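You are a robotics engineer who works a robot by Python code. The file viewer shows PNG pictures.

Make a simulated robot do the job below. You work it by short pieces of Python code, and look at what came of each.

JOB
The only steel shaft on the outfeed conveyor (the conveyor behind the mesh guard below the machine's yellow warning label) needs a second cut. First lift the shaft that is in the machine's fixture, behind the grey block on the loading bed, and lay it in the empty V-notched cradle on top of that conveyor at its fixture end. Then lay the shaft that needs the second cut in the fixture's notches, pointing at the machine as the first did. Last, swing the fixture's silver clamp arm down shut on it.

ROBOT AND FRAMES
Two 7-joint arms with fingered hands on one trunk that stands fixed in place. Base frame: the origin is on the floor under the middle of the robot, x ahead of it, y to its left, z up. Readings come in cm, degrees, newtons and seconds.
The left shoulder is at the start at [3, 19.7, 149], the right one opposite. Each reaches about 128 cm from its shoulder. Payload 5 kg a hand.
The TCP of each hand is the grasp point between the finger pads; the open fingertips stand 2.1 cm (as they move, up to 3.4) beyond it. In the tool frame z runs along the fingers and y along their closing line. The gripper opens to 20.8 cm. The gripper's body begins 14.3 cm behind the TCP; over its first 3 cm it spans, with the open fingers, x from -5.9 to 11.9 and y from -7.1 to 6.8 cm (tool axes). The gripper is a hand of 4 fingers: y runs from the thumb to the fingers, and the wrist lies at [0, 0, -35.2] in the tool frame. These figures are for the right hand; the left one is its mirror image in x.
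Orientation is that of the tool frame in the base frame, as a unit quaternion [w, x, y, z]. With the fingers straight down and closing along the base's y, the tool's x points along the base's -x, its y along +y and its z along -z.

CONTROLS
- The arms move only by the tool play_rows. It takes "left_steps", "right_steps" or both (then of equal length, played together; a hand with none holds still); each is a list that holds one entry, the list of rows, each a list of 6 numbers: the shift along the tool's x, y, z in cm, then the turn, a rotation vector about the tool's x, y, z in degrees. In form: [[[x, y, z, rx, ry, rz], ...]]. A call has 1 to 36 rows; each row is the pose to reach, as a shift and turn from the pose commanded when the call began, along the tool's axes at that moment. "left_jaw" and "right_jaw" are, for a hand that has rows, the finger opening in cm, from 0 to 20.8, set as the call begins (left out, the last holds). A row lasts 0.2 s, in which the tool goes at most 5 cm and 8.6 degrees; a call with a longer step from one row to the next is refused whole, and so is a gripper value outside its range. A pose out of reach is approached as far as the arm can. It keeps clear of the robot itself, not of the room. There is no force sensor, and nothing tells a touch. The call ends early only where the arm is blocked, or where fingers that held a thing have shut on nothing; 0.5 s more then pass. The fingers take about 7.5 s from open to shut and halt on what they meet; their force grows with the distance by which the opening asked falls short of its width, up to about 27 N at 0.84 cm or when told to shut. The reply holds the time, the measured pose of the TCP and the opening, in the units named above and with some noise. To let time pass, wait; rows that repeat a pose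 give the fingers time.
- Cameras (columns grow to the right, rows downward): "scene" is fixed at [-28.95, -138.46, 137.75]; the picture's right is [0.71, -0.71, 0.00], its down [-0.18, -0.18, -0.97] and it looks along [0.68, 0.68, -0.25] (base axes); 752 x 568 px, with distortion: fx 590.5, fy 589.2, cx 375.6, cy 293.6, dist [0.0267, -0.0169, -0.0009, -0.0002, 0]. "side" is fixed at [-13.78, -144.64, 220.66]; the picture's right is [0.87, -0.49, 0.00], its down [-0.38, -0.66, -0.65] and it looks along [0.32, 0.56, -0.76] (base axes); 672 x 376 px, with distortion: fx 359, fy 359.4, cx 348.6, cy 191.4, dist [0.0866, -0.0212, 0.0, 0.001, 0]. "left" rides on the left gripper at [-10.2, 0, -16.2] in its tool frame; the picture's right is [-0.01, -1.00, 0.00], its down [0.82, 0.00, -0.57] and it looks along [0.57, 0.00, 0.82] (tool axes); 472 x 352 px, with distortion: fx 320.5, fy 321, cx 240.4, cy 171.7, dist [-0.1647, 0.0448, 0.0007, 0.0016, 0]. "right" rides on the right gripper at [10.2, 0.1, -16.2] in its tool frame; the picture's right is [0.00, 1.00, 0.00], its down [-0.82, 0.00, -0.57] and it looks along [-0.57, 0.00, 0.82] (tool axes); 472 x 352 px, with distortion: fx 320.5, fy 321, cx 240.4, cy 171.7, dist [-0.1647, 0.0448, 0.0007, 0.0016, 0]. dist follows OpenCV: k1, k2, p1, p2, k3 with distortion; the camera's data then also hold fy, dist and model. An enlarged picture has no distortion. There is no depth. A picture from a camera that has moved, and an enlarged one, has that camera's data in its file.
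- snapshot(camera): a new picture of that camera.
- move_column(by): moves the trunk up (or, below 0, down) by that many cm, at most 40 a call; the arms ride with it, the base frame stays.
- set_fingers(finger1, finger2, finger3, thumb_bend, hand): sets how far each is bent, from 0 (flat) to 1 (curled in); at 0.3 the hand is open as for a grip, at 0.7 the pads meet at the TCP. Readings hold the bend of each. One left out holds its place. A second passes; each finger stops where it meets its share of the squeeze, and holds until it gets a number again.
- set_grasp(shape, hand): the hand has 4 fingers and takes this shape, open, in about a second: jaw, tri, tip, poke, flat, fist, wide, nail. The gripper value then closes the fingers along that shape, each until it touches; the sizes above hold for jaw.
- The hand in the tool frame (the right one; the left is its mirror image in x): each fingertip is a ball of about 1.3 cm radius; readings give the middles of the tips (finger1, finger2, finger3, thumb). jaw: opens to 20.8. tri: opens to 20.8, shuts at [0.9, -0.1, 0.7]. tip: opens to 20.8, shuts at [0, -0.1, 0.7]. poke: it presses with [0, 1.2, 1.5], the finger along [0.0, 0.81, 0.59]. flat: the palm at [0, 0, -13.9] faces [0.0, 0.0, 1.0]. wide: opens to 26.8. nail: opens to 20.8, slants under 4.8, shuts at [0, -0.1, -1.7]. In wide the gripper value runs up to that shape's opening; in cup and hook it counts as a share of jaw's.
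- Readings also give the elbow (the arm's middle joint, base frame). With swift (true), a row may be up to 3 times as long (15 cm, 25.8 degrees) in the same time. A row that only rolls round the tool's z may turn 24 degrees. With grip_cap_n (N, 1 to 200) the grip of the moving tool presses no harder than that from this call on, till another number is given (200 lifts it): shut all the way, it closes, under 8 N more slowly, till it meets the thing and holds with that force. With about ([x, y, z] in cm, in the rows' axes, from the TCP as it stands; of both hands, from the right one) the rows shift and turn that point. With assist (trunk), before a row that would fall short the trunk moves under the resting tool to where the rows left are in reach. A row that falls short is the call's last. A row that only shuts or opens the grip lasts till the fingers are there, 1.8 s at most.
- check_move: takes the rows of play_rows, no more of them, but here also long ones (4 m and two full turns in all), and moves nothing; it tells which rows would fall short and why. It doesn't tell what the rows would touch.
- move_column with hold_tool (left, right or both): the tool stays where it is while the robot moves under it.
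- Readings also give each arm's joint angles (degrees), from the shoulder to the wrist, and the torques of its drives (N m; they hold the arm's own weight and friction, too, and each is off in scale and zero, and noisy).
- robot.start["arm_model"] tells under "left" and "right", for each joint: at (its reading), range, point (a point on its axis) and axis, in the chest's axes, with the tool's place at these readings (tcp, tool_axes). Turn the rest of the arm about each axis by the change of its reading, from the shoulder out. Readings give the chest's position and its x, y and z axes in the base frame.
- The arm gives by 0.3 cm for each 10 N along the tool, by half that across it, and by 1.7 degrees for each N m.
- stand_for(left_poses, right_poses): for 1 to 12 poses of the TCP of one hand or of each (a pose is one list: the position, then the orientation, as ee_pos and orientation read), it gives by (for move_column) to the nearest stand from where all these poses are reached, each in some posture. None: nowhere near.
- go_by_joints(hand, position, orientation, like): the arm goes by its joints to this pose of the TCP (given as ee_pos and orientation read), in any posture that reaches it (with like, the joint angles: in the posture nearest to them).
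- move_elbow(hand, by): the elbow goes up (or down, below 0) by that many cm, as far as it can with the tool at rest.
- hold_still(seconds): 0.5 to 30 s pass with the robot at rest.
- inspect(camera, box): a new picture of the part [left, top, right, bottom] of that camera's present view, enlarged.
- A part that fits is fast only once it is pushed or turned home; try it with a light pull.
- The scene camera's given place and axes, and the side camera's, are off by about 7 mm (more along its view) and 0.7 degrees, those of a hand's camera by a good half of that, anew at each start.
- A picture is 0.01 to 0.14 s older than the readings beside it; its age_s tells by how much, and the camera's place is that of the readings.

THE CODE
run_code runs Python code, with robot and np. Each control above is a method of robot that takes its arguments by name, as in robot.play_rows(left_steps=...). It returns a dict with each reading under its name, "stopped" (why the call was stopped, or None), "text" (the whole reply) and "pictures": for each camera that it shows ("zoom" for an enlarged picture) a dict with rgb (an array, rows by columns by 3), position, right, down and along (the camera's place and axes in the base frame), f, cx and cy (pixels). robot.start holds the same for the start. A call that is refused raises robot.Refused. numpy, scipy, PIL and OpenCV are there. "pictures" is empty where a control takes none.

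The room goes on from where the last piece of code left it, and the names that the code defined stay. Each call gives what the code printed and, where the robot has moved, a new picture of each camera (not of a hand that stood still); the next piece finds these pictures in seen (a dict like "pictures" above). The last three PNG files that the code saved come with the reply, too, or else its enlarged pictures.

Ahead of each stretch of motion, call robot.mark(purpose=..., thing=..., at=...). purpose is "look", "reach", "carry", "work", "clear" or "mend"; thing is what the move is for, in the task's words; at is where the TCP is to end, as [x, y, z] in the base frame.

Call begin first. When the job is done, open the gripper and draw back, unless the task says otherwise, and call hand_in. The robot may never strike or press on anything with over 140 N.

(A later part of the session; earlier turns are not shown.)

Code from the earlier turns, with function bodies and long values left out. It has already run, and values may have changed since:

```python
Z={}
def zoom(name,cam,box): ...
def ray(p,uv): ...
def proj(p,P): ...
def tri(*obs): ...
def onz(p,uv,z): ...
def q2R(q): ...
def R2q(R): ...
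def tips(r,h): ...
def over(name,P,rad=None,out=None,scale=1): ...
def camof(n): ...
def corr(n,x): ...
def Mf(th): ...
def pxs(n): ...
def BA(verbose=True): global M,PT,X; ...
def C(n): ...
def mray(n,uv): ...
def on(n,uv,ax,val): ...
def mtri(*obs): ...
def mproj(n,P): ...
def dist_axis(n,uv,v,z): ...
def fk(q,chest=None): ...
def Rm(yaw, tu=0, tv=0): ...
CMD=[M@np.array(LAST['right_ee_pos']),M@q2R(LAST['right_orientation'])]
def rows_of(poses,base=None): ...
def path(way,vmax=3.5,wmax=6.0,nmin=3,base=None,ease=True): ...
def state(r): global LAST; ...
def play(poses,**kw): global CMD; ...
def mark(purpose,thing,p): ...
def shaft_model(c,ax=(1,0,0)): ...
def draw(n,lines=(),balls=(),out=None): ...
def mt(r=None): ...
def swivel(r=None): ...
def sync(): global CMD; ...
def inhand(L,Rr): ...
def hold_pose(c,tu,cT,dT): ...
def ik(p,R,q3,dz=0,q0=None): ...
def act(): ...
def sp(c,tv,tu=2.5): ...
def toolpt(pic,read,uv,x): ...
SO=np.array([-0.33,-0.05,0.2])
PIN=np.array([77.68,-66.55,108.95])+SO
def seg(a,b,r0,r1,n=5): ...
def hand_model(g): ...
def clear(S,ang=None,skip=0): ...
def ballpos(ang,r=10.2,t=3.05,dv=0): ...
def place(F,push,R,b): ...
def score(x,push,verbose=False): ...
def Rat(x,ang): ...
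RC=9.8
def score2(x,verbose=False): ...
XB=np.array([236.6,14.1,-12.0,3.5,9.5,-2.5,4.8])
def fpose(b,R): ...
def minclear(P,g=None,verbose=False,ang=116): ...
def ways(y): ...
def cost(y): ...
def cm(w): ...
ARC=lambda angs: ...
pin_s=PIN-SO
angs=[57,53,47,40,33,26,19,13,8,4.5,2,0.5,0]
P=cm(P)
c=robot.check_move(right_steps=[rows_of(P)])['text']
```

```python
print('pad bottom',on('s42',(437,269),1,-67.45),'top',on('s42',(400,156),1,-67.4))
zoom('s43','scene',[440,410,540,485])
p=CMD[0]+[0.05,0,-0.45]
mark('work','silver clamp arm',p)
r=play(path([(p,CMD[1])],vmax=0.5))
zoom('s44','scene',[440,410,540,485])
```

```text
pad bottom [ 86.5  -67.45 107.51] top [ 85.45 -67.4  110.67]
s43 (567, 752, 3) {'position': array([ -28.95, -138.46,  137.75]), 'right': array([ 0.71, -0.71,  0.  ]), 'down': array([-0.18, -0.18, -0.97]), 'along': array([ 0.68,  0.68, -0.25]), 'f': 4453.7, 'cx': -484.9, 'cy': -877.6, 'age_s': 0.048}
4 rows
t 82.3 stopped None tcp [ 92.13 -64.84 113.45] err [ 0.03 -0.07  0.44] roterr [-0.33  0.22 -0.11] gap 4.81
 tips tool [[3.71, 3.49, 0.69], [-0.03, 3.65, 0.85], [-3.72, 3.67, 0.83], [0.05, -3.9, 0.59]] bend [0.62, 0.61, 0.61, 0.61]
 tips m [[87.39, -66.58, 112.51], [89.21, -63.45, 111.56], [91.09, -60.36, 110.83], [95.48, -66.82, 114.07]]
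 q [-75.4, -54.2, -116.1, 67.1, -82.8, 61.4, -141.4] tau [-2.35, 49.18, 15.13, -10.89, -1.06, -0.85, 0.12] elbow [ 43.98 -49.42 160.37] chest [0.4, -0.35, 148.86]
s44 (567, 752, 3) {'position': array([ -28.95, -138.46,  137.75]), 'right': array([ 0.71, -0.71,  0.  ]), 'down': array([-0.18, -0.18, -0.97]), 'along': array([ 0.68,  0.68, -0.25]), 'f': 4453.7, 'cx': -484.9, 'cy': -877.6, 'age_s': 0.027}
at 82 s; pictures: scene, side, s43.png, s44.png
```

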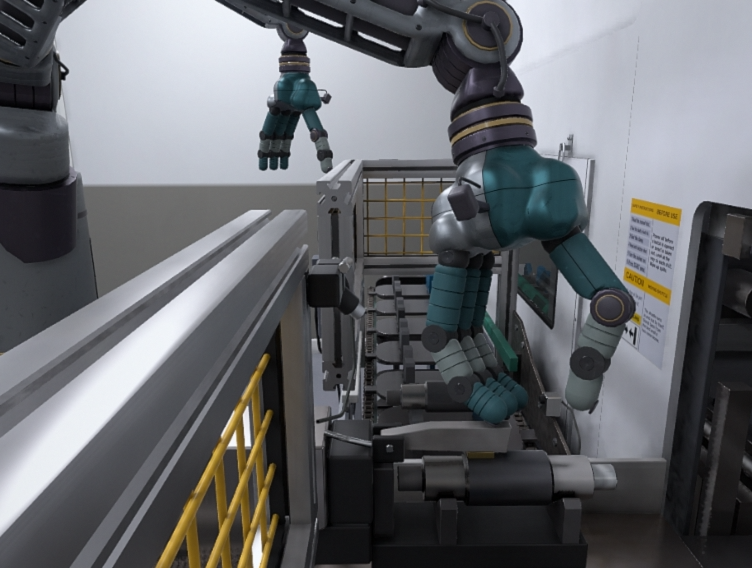

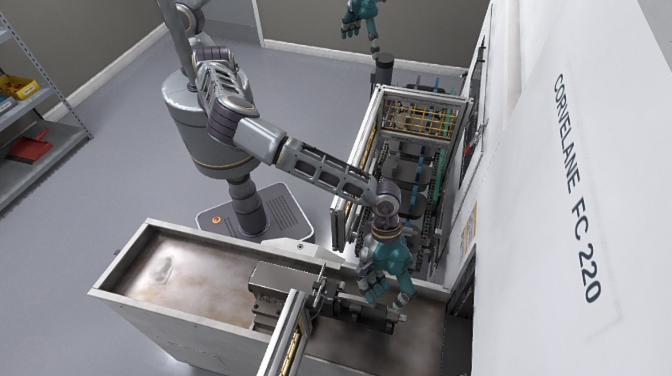

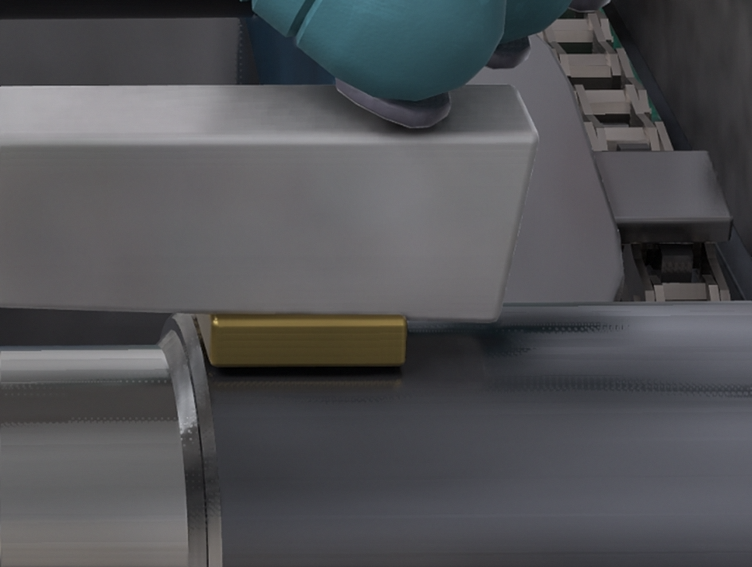

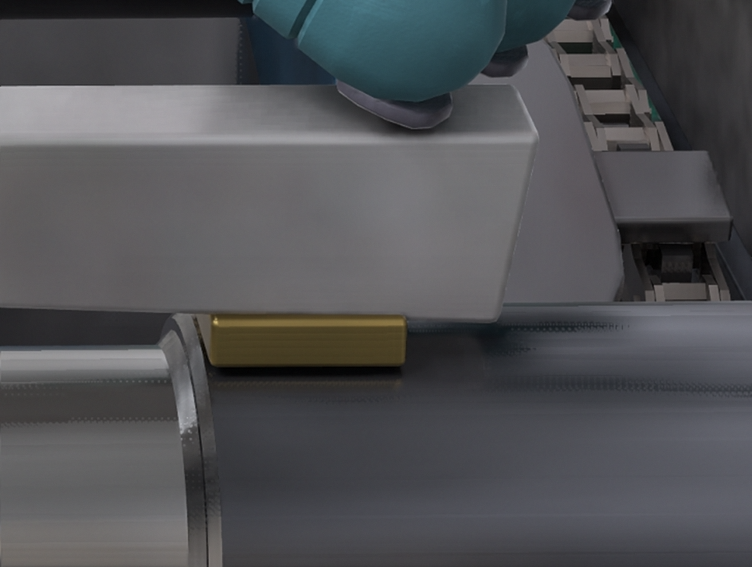

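```python
END=(np.array([91,-62.5,141.]),Rm(228,5,-3))
P=path([(CMD[0]+[0.2,0.3,6],CMD[1]),END],vmax=2.2,wmax=4)
g=[min(20.8,4.8+0.6*(i+3)) for i in range(len(P))]
m=minclear(P[4:]+[END],g=g[4:]+[20.8],ang=0);print(m)
c=robot.check_move(right_steps=[rows_of(P)])['text'];print(c)
if c.startswith('every') and m>2:
    mark('clear','silver clamp arm',END[0])
    r=play(P,right_jaw=20.8)
zoom('s45','scene',[360,330,640,550]);zoom('d26','side',[310,195,450,340]);zoom('s46','scene',[380,365,525,460])
```

```text
6.96199966949475
every row is in reach
right fingertips at the last pose, as now bent (base frame): [[17.0, -105.2, 140.0], [20.7, -104.8, 139.8], [24.3, -104.6, 139.7], [21.1, -112.3, 140.8]]
17 rows
t 86.9 stopped None tcp [ 90.96 -62.45 141.06] err [-0.04  0.05  0.06] roterr [-0.29 -0.03  0.28] gap 20.68
 tips tool [[3.7, 11.71, 0.88], [0.01, 11.69, 0.8], [-3.7, 11.77, 0.78], [-0.02, -11.92, 0.5]] bend [0.3, 0.3, 0.3, 0.3]
 tips m [[79.83, -57.55, 139.13], [82.3, -54.81, 139.09], [84.71, -51.99, 138.97], [99.86, -70.36, 141.76]]
 q [-85.3, -46.4, -106.8, 33.4, -66.0, 95.2, -155.8] tau [-3.74, 59.7, 11.57, -10.38, -0.37, -0.11, 0.06] elbow [ 48.14 -42.83 166.87] chest [0.46, -0.56, 148.8]
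s45 (567, 752, 3) {'position': array([ -28.95, -138.46,  137.75]), 'right': array([ 0.71, -0.71,  0.  ]), 'down': array([-0.18, -0.18, -0.97]), 'along': array([ 0.68,  0.68, -0.25]), 'f': 1524.4, 'cx': 56.2, 'cy': -94.1, 'age_s': 0.046}
d26 (378, 672, 3) {'position': array([ -13.78, -144.64,  220.66]), 'right': array([ 0.87, -0.49,  0.  ]), 'down': array([-0.38, -0.66, -0.65]), 'along': array([ 0.32,  0.56, -0.76]), 'f': 949.5, 'cx': 253.7, 'cy': -9.5, 'age_s': 0.033}
s46 (567, 752, 3) {'position': array([ -28.95, -138.46,  137.75]), 'right': array([ 0.71, -0.71,  0.  ]), 'down': array([-0.18, -0.18, -0.97]), 'along': array([ 0.68,  0.68, -0.25]), 'f': 3067.7, 'cx': -23.1, 'cy': -334.8, 'age_s': 0.046}
at 87 s; pictures: scene, right, side, s45.png, d26.png, s46.png
```

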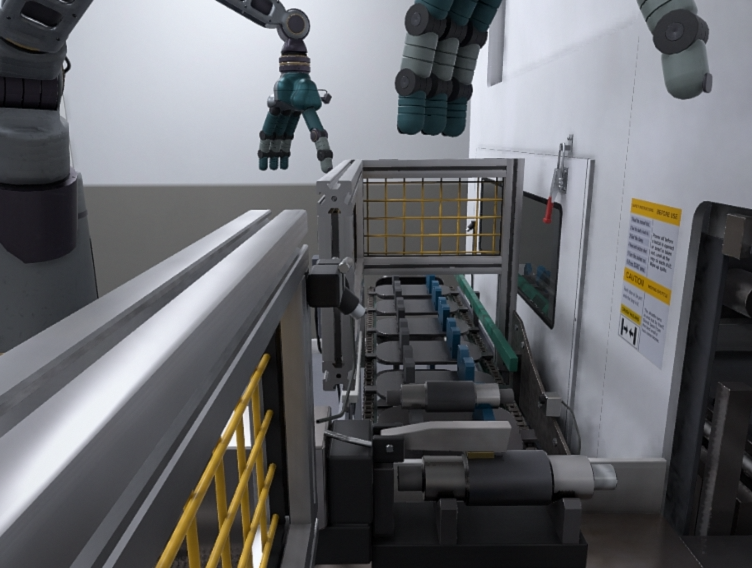

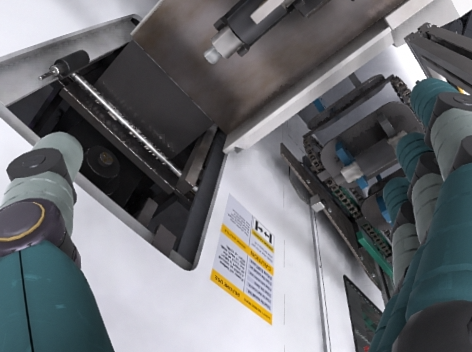

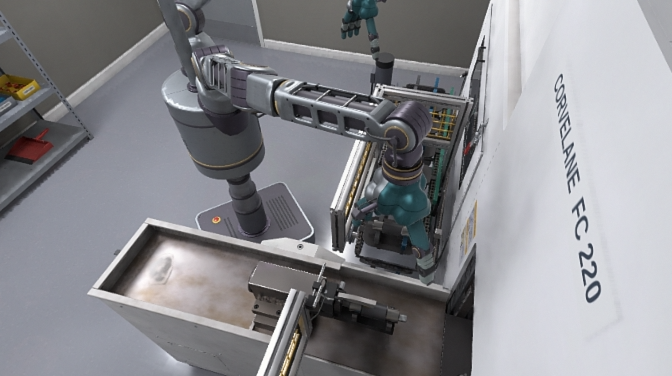

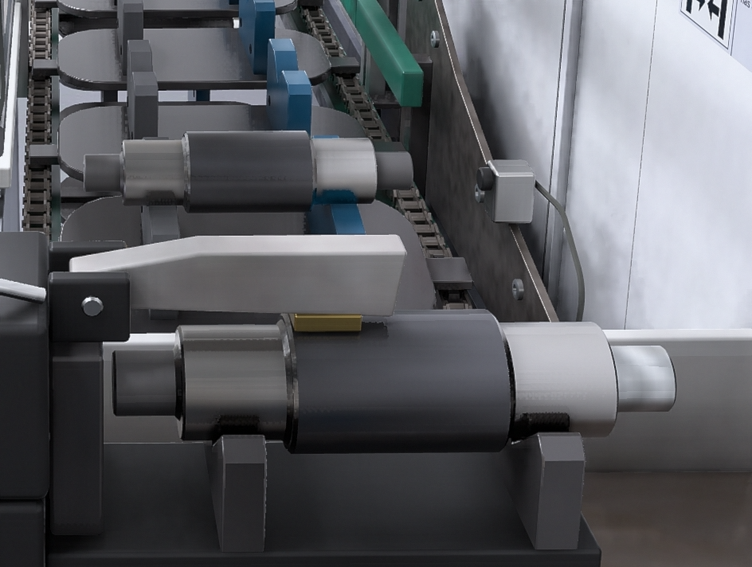

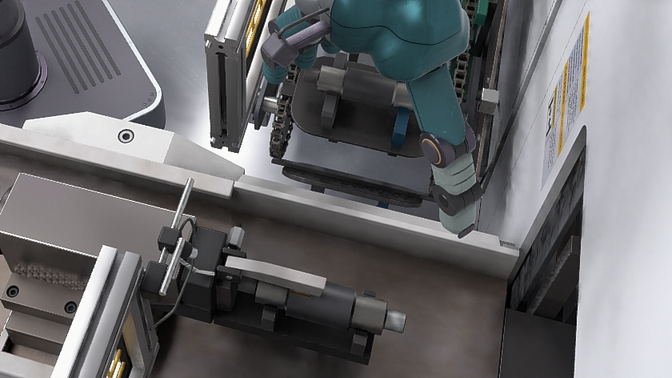

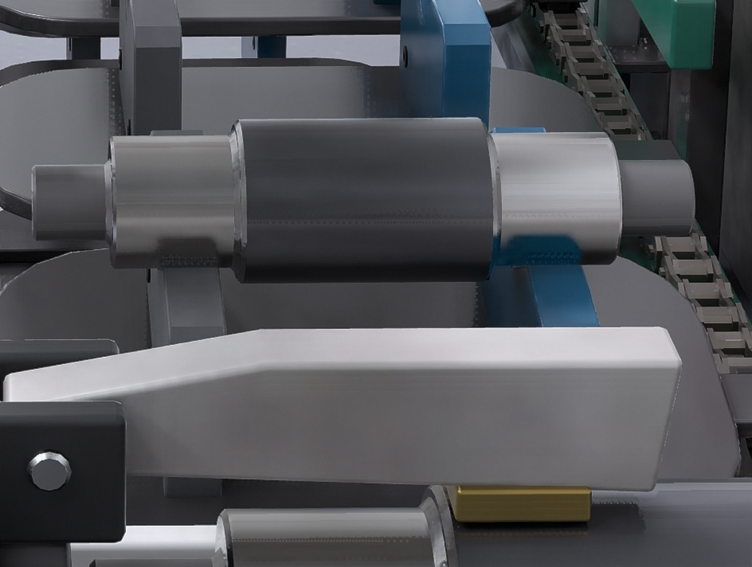

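Request:
hand_in()

```text
Handed in.
```

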